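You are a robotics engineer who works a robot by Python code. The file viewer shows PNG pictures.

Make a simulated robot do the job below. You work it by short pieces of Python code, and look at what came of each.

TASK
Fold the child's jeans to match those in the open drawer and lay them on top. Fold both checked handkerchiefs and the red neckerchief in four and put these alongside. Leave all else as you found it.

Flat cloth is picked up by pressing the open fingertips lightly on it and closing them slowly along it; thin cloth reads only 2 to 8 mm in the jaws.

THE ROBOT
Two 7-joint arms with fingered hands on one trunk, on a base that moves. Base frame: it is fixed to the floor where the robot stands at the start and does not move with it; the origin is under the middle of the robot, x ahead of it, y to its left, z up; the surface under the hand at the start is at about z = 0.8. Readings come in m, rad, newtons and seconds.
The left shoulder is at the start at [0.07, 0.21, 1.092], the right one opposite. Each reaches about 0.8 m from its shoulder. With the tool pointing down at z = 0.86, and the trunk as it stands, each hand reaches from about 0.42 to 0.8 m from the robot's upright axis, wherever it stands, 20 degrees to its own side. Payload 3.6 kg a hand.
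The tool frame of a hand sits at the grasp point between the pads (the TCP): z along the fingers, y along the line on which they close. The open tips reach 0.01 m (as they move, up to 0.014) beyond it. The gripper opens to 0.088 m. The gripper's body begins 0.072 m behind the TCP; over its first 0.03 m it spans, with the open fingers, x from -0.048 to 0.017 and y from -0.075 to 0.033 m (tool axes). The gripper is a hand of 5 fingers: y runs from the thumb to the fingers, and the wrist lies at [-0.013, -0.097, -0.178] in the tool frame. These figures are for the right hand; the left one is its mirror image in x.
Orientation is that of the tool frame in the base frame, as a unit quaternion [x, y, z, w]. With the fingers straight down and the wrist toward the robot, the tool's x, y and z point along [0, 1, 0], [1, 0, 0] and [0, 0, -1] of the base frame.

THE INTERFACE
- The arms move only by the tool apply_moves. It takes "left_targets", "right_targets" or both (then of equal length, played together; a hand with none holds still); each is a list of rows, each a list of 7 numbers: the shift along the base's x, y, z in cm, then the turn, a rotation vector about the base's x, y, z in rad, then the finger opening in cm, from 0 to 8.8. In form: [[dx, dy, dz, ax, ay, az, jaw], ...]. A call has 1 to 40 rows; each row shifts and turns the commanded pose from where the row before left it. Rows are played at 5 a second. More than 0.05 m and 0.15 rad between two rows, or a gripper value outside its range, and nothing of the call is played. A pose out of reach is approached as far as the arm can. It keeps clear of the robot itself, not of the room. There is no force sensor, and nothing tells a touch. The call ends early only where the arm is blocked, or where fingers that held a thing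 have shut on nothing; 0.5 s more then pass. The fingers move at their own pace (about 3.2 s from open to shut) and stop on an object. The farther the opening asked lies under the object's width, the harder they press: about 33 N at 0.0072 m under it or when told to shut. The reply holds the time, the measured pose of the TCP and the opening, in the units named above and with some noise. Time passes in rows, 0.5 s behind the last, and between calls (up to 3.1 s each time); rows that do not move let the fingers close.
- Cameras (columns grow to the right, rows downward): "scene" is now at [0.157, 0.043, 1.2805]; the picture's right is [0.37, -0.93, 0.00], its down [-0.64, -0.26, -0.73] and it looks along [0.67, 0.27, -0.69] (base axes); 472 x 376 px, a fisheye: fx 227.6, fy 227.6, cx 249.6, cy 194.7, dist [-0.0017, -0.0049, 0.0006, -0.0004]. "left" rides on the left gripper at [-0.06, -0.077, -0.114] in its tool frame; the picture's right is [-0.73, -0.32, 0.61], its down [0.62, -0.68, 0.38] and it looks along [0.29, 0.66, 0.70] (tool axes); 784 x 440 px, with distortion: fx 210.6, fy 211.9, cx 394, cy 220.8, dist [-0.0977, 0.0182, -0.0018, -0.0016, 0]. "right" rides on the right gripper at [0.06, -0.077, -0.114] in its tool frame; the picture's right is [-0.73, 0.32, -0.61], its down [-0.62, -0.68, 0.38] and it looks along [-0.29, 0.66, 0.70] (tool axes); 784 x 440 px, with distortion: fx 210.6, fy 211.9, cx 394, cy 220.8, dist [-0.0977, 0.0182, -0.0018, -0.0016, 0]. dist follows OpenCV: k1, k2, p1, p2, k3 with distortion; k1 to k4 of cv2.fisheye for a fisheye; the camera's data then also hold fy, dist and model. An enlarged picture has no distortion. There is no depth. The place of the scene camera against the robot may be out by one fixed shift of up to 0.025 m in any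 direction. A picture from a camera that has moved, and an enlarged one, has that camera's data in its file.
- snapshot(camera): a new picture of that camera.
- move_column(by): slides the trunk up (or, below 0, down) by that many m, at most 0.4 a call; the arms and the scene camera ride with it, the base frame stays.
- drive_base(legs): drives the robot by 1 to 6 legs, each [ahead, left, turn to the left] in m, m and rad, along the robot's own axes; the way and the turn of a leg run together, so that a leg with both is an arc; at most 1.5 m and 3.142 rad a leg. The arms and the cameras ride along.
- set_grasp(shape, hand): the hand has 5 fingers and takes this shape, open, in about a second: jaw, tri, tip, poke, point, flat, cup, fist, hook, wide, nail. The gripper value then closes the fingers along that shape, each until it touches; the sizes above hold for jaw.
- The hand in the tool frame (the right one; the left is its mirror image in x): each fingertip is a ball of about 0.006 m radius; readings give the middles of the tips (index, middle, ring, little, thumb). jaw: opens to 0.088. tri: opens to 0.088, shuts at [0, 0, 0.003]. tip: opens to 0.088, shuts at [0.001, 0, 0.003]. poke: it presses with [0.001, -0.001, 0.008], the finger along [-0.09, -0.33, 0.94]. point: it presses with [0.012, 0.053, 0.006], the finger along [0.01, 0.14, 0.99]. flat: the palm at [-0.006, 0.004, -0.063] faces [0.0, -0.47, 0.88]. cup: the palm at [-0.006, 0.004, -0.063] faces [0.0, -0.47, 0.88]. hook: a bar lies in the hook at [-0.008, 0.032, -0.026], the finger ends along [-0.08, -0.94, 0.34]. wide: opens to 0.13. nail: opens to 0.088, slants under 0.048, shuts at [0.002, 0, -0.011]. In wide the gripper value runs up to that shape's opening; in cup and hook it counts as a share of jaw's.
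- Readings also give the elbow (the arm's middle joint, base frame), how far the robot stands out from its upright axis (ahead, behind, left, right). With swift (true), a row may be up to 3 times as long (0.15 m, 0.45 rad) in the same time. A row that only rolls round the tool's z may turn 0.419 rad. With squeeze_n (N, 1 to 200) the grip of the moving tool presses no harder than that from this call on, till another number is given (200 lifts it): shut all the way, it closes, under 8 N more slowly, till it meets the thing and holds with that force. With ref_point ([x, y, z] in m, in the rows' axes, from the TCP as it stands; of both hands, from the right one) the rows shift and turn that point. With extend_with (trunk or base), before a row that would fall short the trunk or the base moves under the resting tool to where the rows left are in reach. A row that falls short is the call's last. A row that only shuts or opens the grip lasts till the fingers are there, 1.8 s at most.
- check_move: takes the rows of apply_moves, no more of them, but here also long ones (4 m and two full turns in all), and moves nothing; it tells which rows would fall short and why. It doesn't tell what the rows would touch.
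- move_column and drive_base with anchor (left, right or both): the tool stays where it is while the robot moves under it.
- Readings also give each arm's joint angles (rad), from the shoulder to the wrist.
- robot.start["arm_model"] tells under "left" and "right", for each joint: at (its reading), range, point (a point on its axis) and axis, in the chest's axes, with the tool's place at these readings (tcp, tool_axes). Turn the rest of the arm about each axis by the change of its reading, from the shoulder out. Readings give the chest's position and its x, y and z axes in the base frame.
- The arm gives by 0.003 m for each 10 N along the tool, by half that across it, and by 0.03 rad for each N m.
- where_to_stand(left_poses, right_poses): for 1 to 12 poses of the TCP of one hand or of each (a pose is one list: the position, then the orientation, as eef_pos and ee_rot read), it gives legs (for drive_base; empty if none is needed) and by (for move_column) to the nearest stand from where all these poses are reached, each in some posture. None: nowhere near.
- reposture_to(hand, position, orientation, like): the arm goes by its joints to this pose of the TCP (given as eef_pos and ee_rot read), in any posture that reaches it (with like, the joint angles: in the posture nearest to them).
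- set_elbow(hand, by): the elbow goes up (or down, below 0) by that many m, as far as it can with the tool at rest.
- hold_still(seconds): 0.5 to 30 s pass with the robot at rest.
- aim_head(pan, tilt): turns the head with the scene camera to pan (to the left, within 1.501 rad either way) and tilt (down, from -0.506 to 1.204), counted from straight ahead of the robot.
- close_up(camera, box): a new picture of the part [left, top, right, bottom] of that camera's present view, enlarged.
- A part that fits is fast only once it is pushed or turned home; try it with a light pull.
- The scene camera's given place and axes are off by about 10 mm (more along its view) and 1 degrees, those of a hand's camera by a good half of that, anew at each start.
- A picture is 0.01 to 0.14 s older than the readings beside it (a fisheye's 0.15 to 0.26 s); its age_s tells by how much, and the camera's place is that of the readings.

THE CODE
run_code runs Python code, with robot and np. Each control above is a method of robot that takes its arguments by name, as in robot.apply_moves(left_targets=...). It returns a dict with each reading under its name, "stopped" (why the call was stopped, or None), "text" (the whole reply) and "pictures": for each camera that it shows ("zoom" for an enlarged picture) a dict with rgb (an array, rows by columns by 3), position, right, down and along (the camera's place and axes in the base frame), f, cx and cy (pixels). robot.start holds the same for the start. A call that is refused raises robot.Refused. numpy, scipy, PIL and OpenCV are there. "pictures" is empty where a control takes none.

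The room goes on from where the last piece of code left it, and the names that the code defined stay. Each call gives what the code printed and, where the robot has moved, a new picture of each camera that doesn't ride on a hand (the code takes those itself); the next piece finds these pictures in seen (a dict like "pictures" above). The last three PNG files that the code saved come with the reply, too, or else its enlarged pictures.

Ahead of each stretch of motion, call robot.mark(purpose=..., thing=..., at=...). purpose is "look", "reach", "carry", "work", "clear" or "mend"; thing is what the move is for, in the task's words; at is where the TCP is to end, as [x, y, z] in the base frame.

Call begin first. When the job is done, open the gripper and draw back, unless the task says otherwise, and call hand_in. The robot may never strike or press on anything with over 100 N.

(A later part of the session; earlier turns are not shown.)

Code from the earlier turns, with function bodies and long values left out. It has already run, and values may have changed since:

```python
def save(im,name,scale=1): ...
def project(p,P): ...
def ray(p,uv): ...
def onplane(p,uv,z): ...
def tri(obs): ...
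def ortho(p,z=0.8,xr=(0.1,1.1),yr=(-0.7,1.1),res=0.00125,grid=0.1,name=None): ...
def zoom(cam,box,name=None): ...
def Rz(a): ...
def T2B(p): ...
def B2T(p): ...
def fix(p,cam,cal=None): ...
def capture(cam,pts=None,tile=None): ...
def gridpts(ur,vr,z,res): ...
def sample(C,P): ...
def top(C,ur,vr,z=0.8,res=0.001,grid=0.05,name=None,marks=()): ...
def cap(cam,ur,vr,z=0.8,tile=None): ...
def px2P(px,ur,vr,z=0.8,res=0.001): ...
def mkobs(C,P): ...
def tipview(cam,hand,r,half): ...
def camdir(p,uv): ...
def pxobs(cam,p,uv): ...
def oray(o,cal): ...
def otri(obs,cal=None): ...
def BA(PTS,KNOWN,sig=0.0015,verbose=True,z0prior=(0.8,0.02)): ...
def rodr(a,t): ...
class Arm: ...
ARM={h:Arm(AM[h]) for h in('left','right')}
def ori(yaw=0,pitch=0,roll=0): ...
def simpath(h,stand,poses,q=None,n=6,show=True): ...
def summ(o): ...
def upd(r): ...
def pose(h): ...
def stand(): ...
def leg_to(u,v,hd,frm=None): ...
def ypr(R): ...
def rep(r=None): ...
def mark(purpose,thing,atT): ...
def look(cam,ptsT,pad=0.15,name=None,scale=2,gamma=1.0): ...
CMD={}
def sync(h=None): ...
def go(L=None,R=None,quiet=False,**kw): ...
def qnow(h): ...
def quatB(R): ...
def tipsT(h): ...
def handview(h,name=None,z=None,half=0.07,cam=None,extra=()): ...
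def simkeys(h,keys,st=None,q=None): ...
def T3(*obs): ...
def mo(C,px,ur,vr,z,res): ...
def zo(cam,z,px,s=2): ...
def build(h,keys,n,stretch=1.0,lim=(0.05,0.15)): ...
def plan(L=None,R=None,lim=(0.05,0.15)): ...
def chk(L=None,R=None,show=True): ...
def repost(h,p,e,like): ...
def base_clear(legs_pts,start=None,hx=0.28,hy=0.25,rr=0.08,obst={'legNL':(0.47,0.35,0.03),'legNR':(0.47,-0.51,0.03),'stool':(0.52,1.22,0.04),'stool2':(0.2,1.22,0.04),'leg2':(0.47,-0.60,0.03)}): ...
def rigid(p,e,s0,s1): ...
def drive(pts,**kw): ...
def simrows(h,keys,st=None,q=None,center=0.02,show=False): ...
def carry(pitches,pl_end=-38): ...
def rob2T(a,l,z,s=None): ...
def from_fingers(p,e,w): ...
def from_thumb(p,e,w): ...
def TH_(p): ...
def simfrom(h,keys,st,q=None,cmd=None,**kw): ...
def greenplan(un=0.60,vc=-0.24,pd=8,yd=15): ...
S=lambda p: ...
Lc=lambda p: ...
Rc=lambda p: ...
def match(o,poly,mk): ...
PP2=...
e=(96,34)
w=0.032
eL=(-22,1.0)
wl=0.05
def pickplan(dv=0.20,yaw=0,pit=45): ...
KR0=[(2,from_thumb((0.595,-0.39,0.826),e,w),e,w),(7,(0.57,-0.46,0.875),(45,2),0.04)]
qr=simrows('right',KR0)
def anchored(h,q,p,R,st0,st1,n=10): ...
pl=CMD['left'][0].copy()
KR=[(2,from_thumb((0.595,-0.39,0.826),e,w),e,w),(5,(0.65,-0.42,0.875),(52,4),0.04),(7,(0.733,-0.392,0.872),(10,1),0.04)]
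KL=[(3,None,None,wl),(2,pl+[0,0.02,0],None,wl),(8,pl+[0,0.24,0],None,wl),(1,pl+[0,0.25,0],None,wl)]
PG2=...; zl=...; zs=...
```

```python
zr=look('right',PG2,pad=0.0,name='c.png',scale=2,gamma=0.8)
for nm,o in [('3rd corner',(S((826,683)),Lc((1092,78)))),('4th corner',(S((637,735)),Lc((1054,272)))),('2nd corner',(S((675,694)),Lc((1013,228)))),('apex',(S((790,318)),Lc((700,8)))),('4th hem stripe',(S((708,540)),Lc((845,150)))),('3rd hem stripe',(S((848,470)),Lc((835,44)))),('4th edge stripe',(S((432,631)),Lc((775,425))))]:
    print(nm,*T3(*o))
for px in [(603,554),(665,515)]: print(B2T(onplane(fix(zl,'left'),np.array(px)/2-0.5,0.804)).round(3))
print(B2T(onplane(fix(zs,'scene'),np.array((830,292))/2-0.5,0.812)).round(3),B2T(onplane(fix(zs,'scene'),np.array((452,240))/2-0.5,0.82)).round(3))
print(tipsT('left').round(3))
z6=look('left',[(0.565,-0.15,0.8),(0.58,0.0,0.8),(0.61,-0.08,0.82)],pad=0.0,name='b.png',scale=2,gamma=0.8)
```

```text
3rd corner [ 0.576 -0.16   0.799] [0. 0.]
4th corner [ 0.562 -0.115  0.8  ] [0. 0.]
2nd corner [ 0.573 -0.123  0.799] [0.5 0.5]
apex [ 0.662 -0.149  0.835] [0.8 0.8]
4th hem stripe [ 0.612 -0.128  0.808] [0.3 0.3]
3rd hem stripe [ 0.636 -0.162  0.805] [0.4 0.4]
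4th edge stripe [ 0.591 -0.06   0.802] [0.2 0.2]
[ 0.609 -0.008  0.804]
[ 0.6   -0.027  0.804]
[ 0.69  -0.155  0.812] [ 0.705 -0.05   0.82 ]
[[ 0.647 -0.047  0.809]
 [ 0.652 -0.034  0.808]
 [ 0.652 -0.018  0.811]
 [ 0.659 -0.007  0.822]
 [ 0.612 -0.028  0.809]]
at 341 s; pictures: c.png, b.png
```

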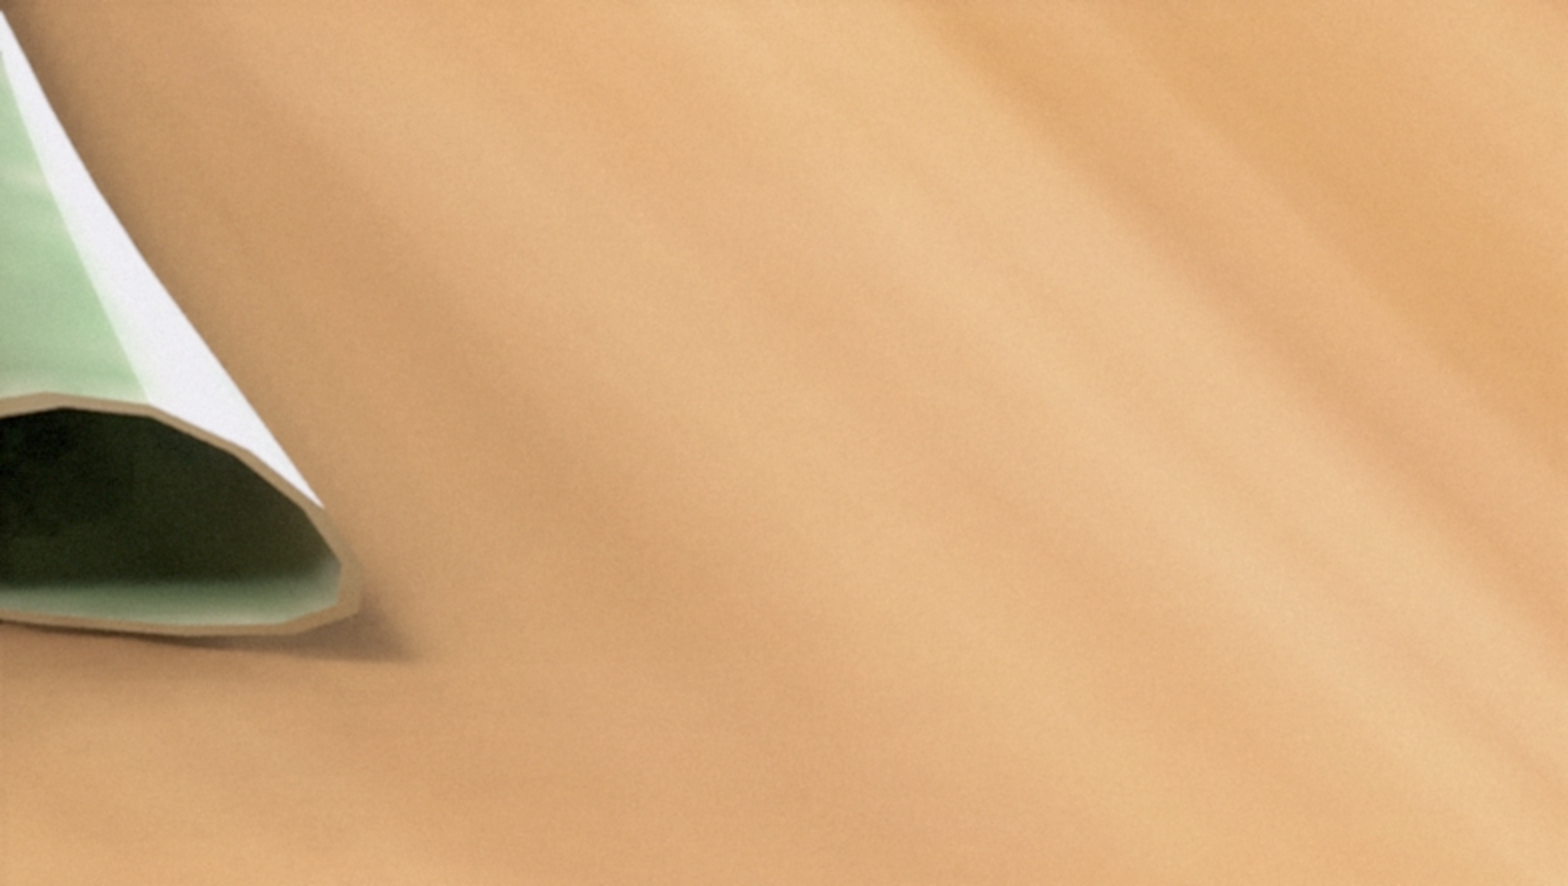

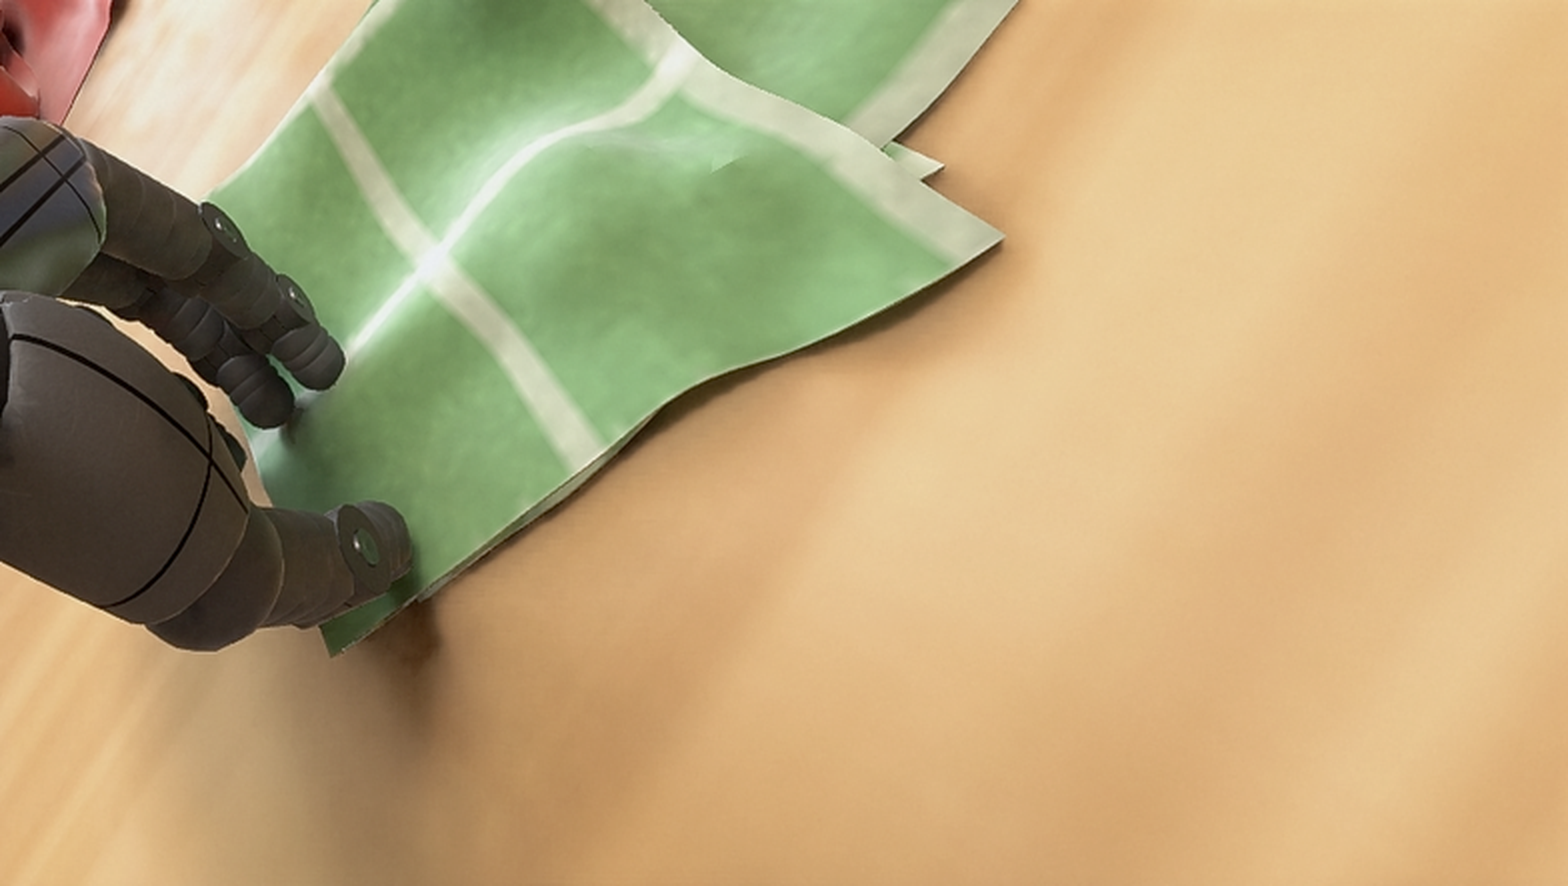

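```python
e=(76,36); w=0.028
KR=[(5,(0.68,-0.31,0.875),(48,4),0.032),(7,(0.645,-0.215,0.845),e,w)]
simrows('right',KR)
mark('mend','green checked handkerchief',KR[-1][1])
if chk(R=KR):
    go(R=KR)
    PG2=[(0.555,-0.17,0.8),(0.555,-0.04,0.8),(0.70,-0.17,0.8),(0.70,-0.06,0.83)]
    zl=look('left',PG2,pad=0.0,name='b.png',scale=2,gamma=0.8); zs=look('scene',PG2,pad=0.05,name='a.png',scale=2); zr=look('right',PG2,pad=0.0,name='c.png',scale=2,gamma=0.7)
```

```text
right err 0.000 margin 0.50 j6 q6 -0.91..-0.44 q2max 0.67 elbow zmin 0.98 end [ 0.77  0.47 -1.09  1.34  2.1  -0.61 -1.34] [ 0.38 -0.57  0.98]
check (13 rows): every row is in reach
right dev mm [-0.8 -1.1 -0.1] deg [ 0.2  0.1 -0.2]
left [ 0.631  -0.0343  0.8114] [-22.3   0.9   0.1] w 0.0252 q [ 1.57  0.92 -2.2   1.84  0.61 -0.52  1.19] elbow [0.39 0.2  1.16]
right [ 0.6442 -0.2161  0.8449] [75.7 36.2  0.2] w 0.0291 q [ 0.77  0.49 -1.1   1.38  2.09 -0.6  -1.32] elbow [ 0.38 -0.58  0.98]
stand [ 0.11  -0.241 -0.229  1.177] t 343.7
at 344 s; pictures: scene, b.png, a.png, c.png
```

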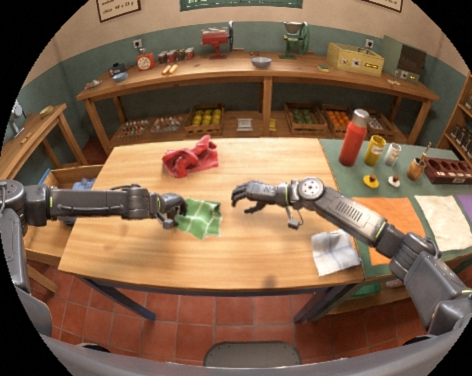

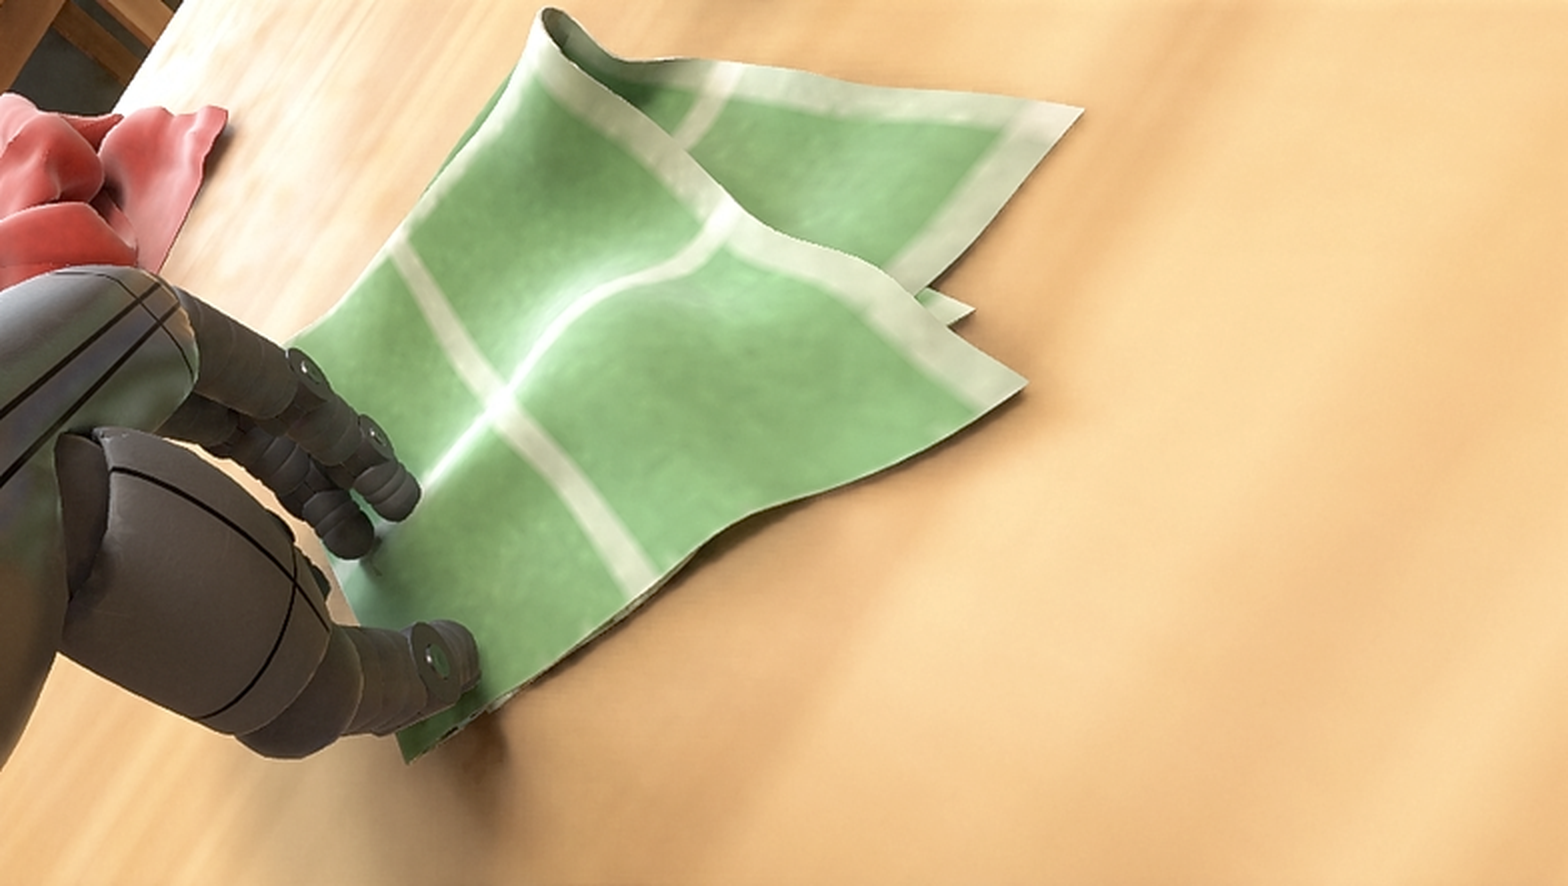

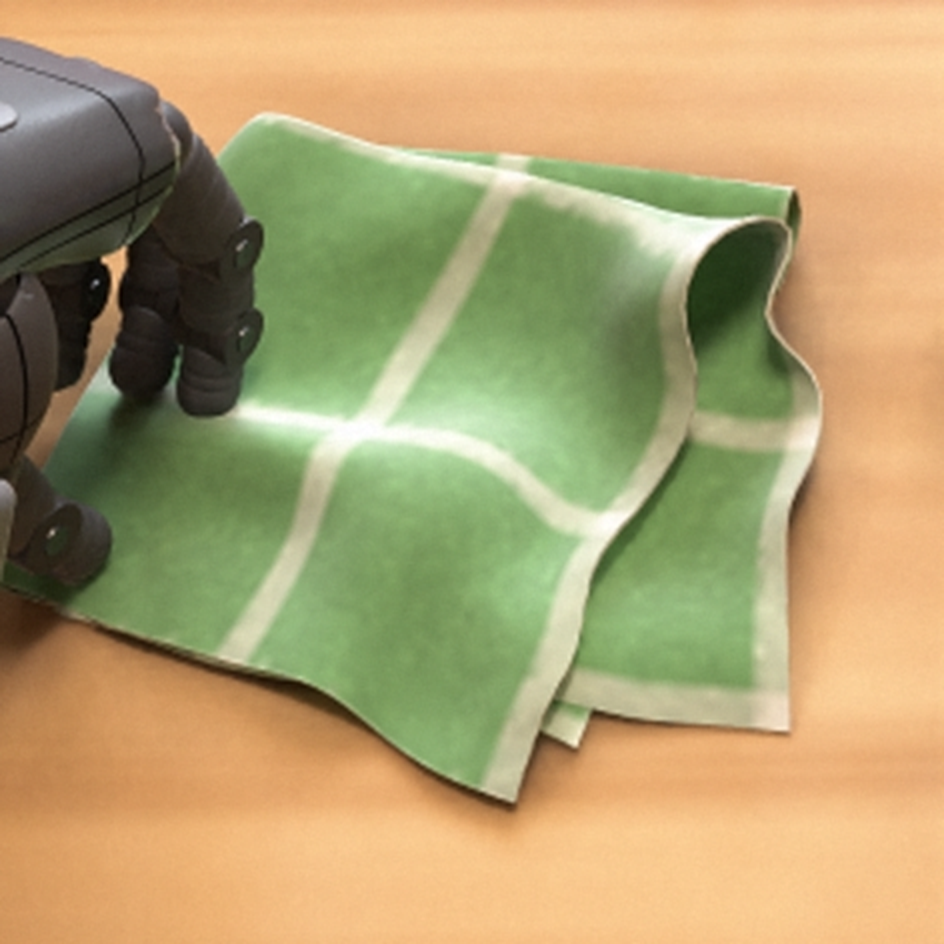

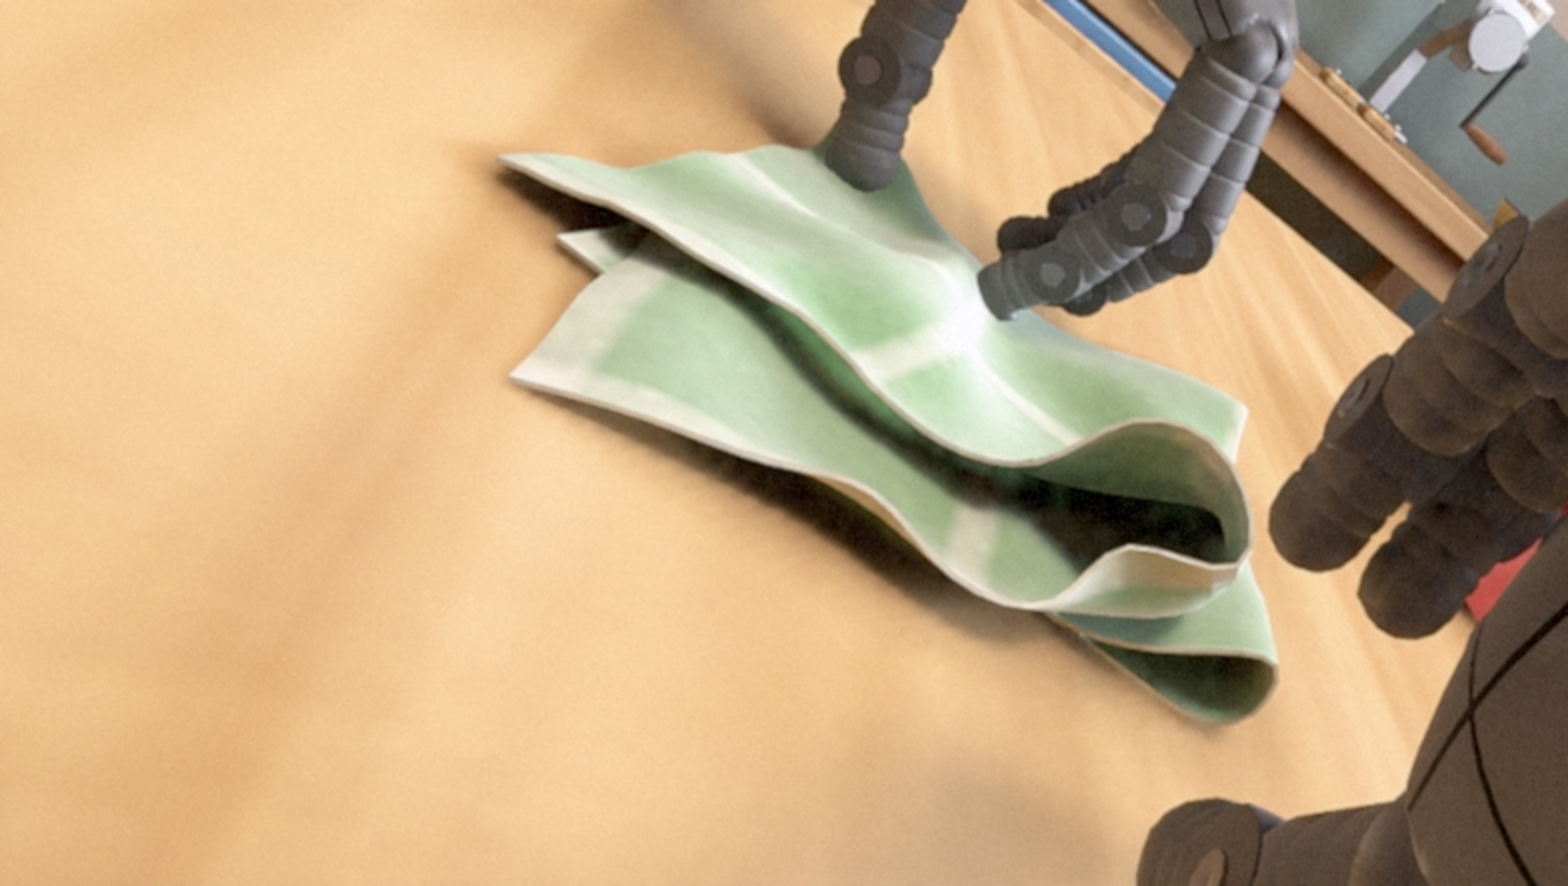

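```python
h3=[(789,731),(788,620),(790,520),(805,485),(820,420),(818,385),(790,345),(768,315),(775,285),(790,245)]
for px in [(650,412),(750,460),(820,475),(865,487),(900,520),(945,570),(1010,605),(1080,580),(1130,546)]:
    print('3rd',px,*match(Rc(px),h3,S))
h4=[(514,803),(540,730),(575,655),(588,585),(608,540),(660,480),(692,420),(695,360),(688,290),(715,238)]
for px in [(620,212),(700,260),(790,312),(860,365),(920,430),(1010,463),(1090,440)]:
    print('4th',px,*match(Rc(px),h4,S))
print(T3(S((578,748)),Rc((558,238))),T3(S((799,205)),Rc((1277,675))))
```

```text
3rd (650, 412) [ 0.588 -0.159  0.806] [0.2 0.2]
3rd (750, 460) [ 0.601 -0.159  0.806] [0.2 0.2]
3rd (820, 475) [ 0.609 -0.158  0.809] [0.2 0.2]
3rd (865, 487) [ 0.614 -0.159  0.811] [0.1 0.1]
3rd (900, 520) [ 0.62 -0.16  0.81] [0. 0.]
3rd (945, 570) [ 0.629 -0.161  0.807] [0.2 0.2]
3rd (1010, 605) [ 0.639 -0.162  0.808] [0.1 0.1]
3rd (1080, 580) [ 0.645 -0.159  0.815] [0.1 0.1]
3rd (1130, 546) [ 0.65  -0.154  0.821] [0.1 0.1]
4th (620, 212) [ 0.575 -0.118  0.808] [0.3 0.3]
4th (700, 260) [ 0.587 -0.122  0.81 ] [0.2 0.2]
4th (790, 312) [ 0.6   -0.123  0.811] [0.2 0.2]
4th (860, 365) [ 0.611 -0.127  0.811] [0.2 0.2]
4th (920, 430) [ 0.622 -0.134  0.811] [0.1 0.1]
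4th (1010, 463) [ 0.634 -0.14   0.816] [0.1 0.1]
4th (1090, 440) [ 0.641 -0.14   0.826] [0.2 0.2]
(array([ 0.571, -0.123,  0.802]), array([0.3, 0.3])) (array([ 0.682, -0.156,  0.817]), array([0.4, 0.4]))
at 344 s; pictures: none, as the robot has not moved
```

```python
e=(78,38); w=0.024
KR=[(4,from_thumb((0.612,-0.182,0.8095),e,w),e,w),(3,from_thumb((0.615,-0.158,0.8088),e,w),e,w),(3,from_thumb((0.612,-0.141,0.8125),e,w),e,w),(3,from_thumb((0.609,-0.123,0.8125),e,w),e,w)]
mark('mend','green checked handkerchief',KR[-1][1])
if chk(R=KR):
    go(R=KR); print(tipsT('right').round(3))
    zl=look('left',PG2,pad=0.0,name='b.png',scale=2,gamma=0.8); zs=look('scene',PG2,pad=0.05,name='a.png',scale=2); zr=look('right',PG2,pad=0.0,name='c.png',scale=2,gamma=0.7)
```

```text
check (13 rows): every row is in reach
right dev mm [-0.8 -1.1 -0.4] deg [-0.1  0.2 -0.3]
left [ 0.6311 -0.0341  0.8113] [-22.3   0.9  -0.1] w 0.025 q [ 1.57  0.92 -2.2   1.83  0.61 -0.52  1.19] elbow [0.39 0.2  1.16]
right [ 0.6108 -0.1115  0.8248] [77.6 37.9  0.2] w 0.0252 q [ 0.75  0.27 -1.19  1.3   2.   -0.45 -1.3 ] elbow [ 0.39 -0.51  0.96]
stand [ 0.11  -0.241 -0.229  1.178] t 346.9
[[ 0.609 -0.095  0.833]
 [ 0.623 -0.098  0.833]
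 [ 0.636 -0.103  0.836]
 [ 0.649 -0.109  0.846]
 [ 0.608 -0.124  0.813]]
at 347 s; pictures: scene, b.png, a.png, c.png
```

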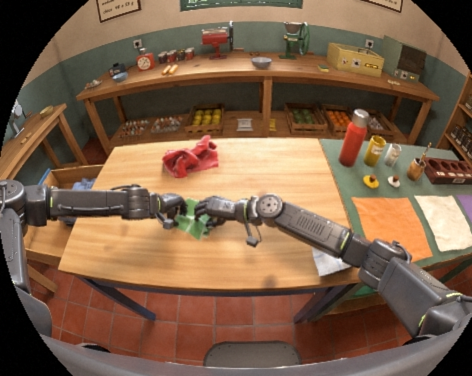

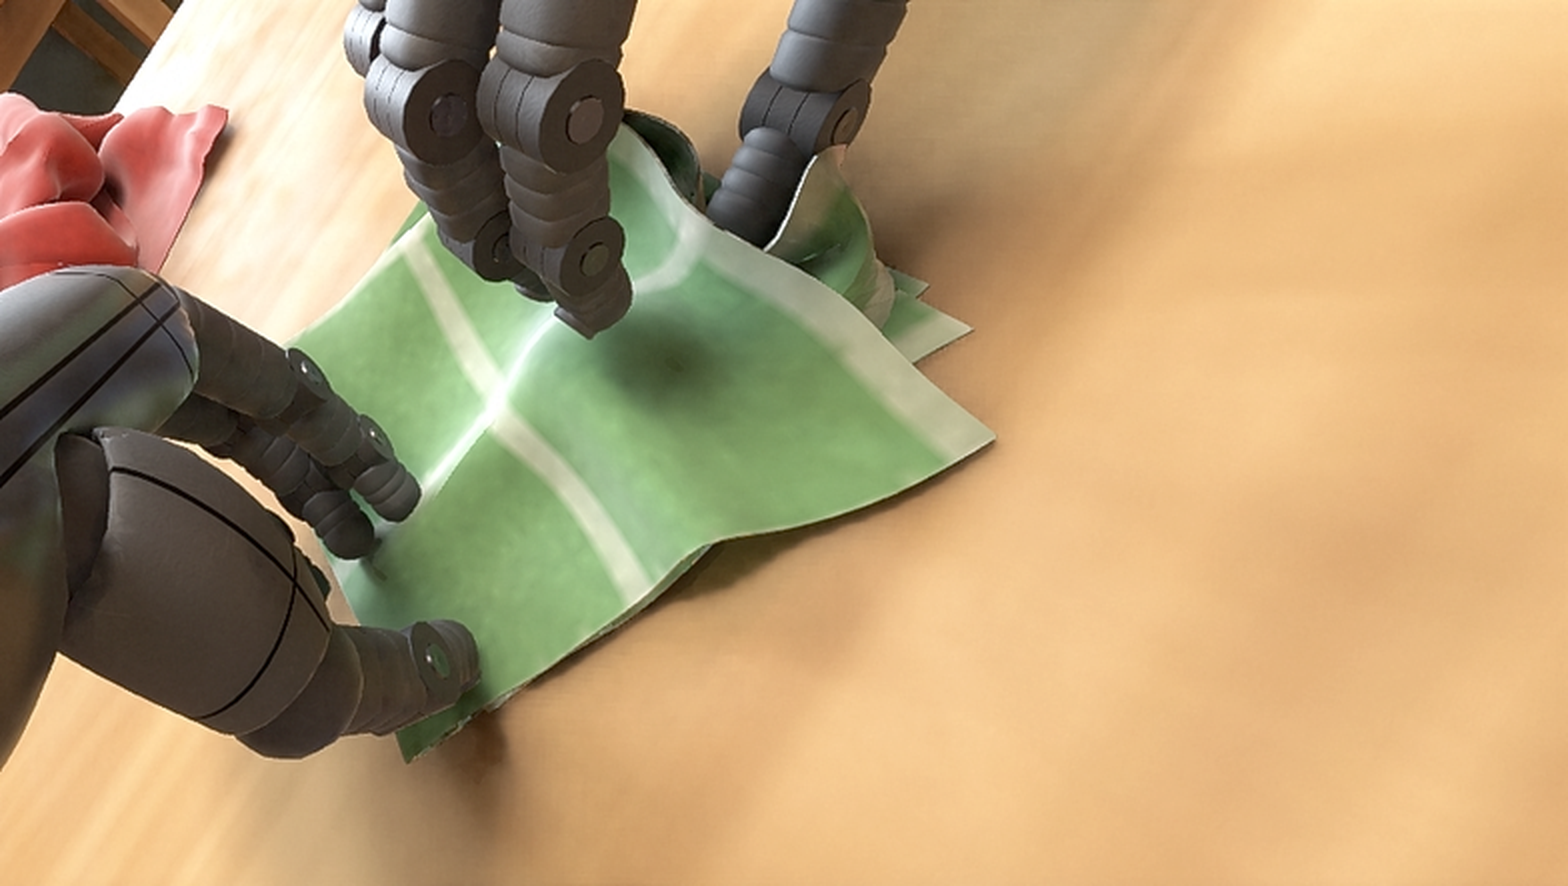

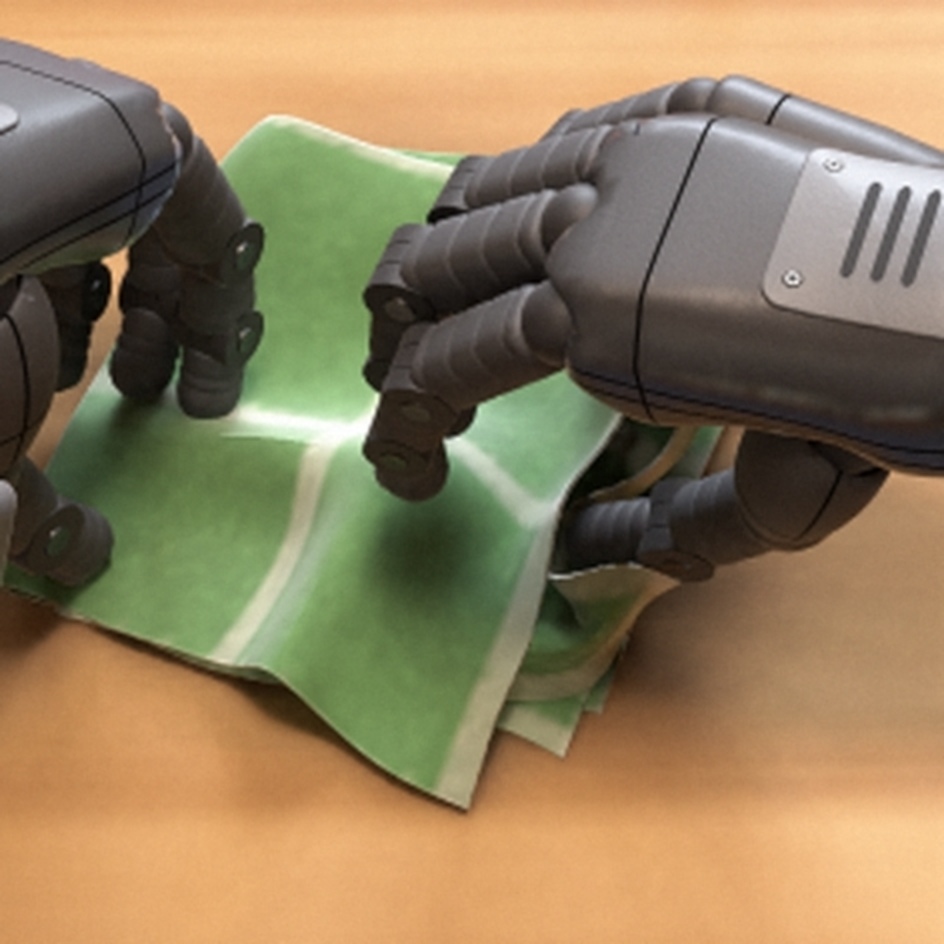

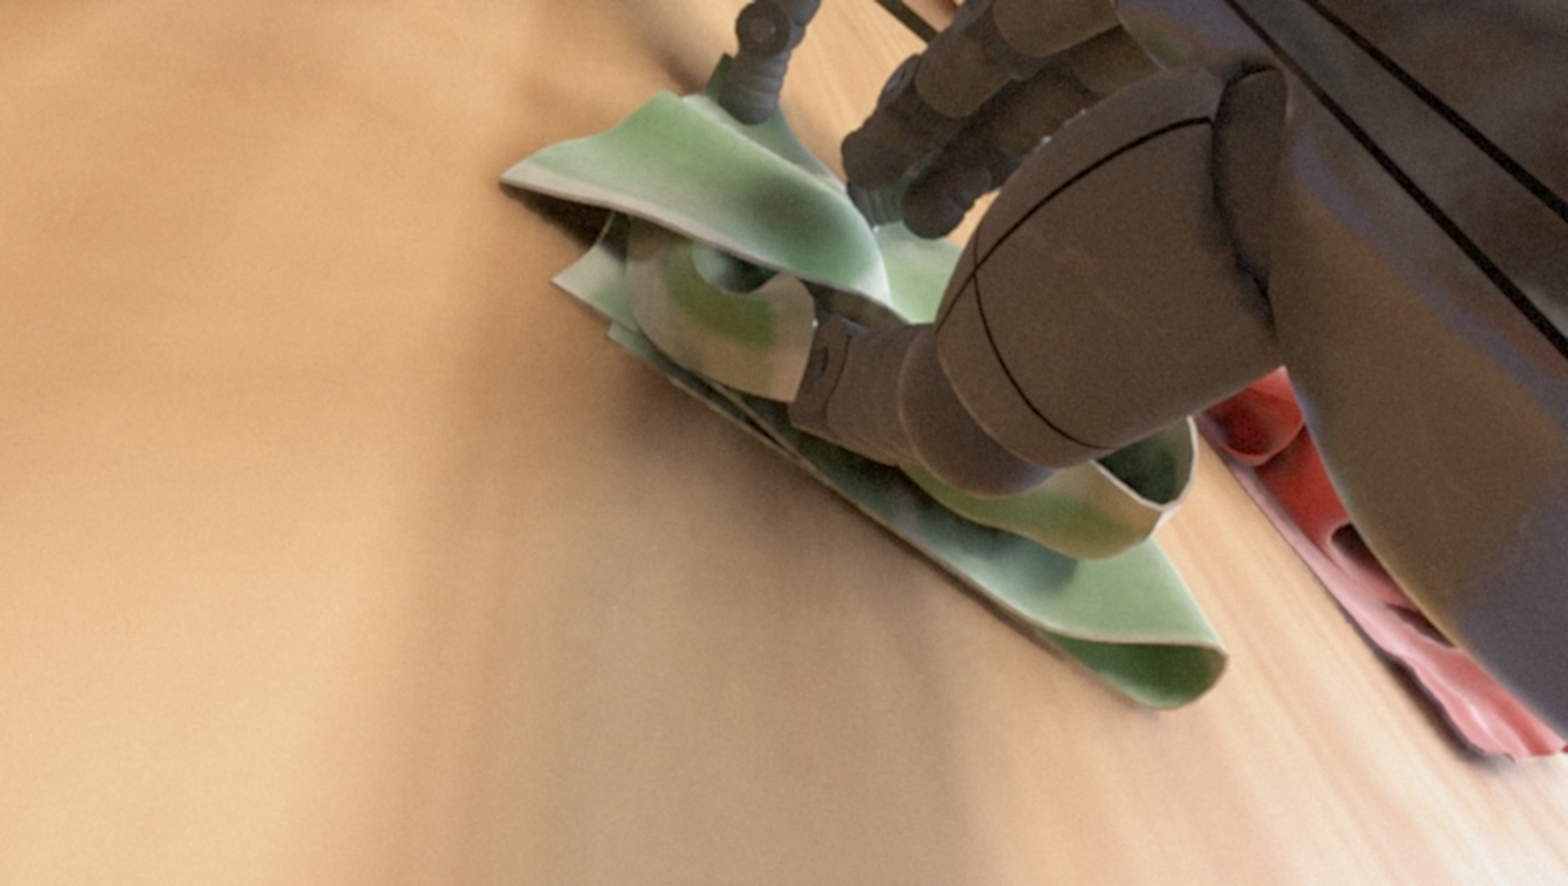

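```python
e2=(78,19); pf=np.array([0.6145,-0.092,0.8215])
KR=[(3,from_fingers(pf,e2,0.024),e2,0.024),(5,from_fingers(pf,e2,0.005),(78,19),0.002),(2,None,None,0.0),(2,from_fingers(pf+[0,-0.002,0.016],(78,20),0.005),(78,20),0.0)]
mark('mend','green checked handkerchief',KR[-1][1])
if chk(R=KR):
    go(R=KR,squeeze_n=10); print(tipsT('right').round(3))
    zl=look('left',PG2,pad=0.0,name='b.png',scale=2,gamma=0.8); zs=look('scene',PG2,pad=0.05,name='a.png',scale=2); zr=look('right',PG2,pad=0.0,name='c.png',scale=2,gamma=0.7)
```

```text
check (12 rows): every row is in reach
right dev mm [-0.2 -0.7 -0.4] deg [0.1 0.  0.1]
left [ 0.6313 -0.0339  0.8113] [-22.3   0.9  -0.1] w 0.025 q [ 1.57  0.92 -2.2   1.83  0.61 -0.52  1.19] elbow [0.39 0.2  1.16]
right [ 0.6124 -0.1036  0.8372] [78.1 20.1  0. ] w 0.0088 q [ 1.18  0.24 -1.68  1.36  1.71 -0.35 -0.56] elbow [ 0.46 -0.5   1.06]
stand [ 0.11  -0.241 -0.229  1.178] t 350.3
[[ 0.609 -0.095  0.838]
 [ 0.624 -0.097  0.839]
 [ 0.636 -0.104  0.839]
 [ 0.647 -0.107  0.848]
 [ 0.611 -0.105  0.835]]
at 350 s; pictures: scene, b.png, a.png, c.png
```

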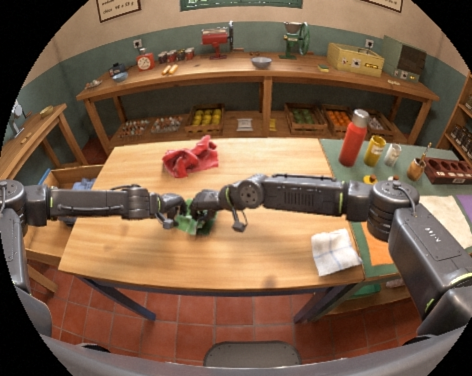

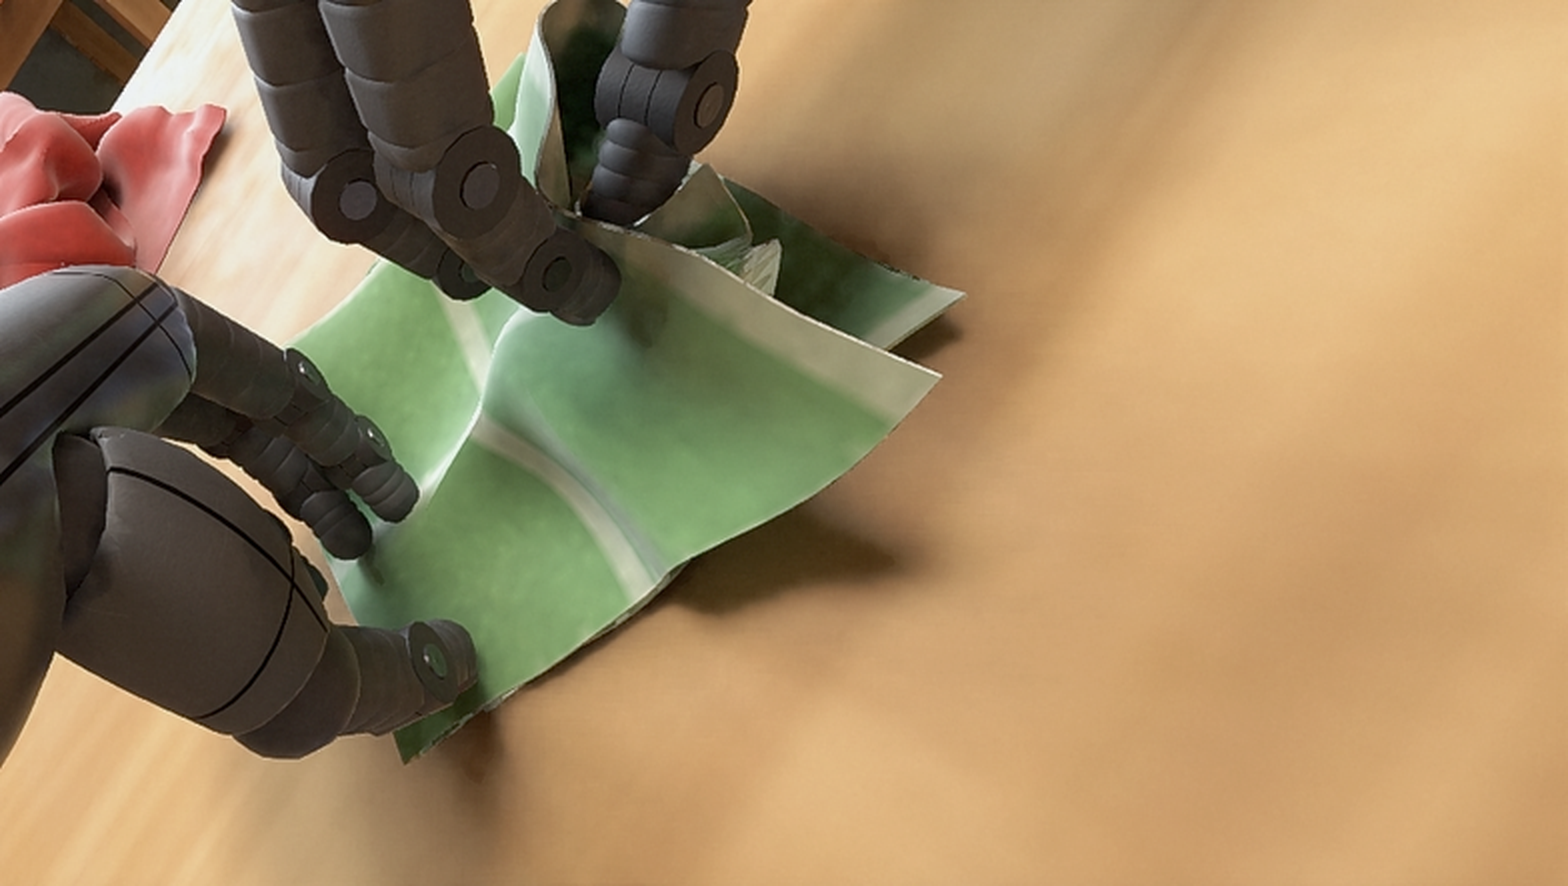

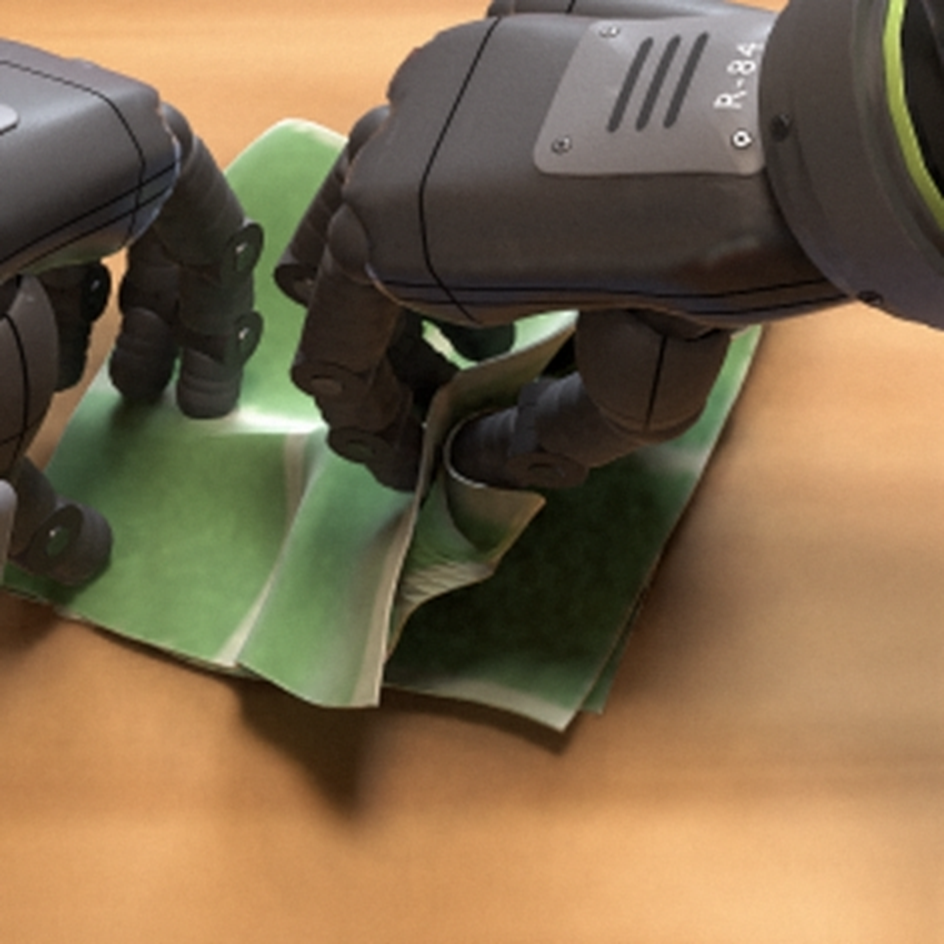

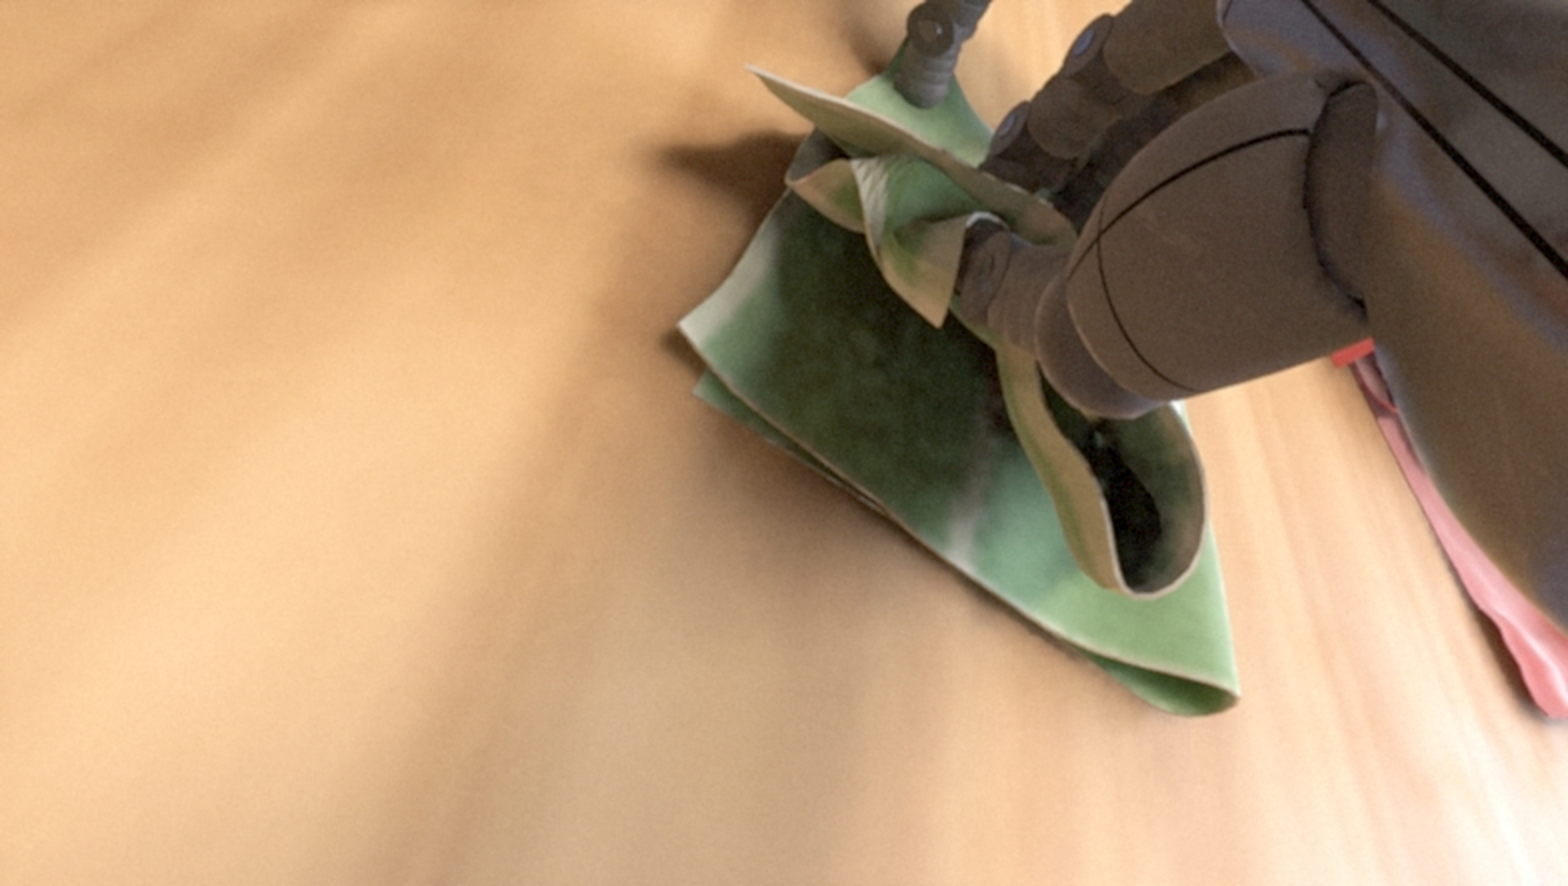

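```python
rep()
print(PG2)
print(CMD)
```

```text
left [ 0.6313 -0.0339  0.8113] [-22.3   0.9  -0.1] w 0.025 q [ 1.57  0.92 -2.2   1.83  0.61 -0.52  1.19] elbow [0.39 0.2  1.16]
right [ 0.6124 -0.1036  0.8372] [78.1 20.1  0. ] w 0.0088 q [ 1.18  0.24 -1.68  1.36  1.71 -0.35 -0.56] elbow [ 0.46 -0.5   1.06]
stand [ 0.11  -0.241 -0.229  1.178] t 350.3
<lambda> (p)
[(0.555, -0.17, 0.8), (0.555, -0.04, 0.8), (0.7, -0.17, 0.8), (0.7, -0.06, 0.83)]
{'left': [array([ 0.63170596, -0.03259796,  0.81034072]), array([[ 0.37460659,  0.92704264,  0.01618159],
       [ 0.92718385, -0.37454954, -0.00653779],
       [ 0.        ,  0.01745241, -0.9998477 ]]), np.float64(0.05)], 'right': [array([ 0.61261178, -0.10288339,  0.83759985]), array([[-0.9781476 ,  0.19537308,  0.07110999],
       [ 0.20791169,  0.91915808,  0.33454618],
       [ 0.        ,  0.34202014, -0.93969262]]), np.float64(0.0)]}
at 350 s; pictures: none, as the robot has not moved
```

```python
PG3=[(0.555,-0.17,0.8),(0.555,0.0,0.8),(0.72,-0.17,0.8),(0.72,0.0,0.83)]
zs=look('scene',PG3,name='a.png')
zl=look('left',PG3,name='b.png')
zr=look('right',PG3,name='c.png')
```

```text
at 350 s; pictures: a.png, b.png, c.png
```

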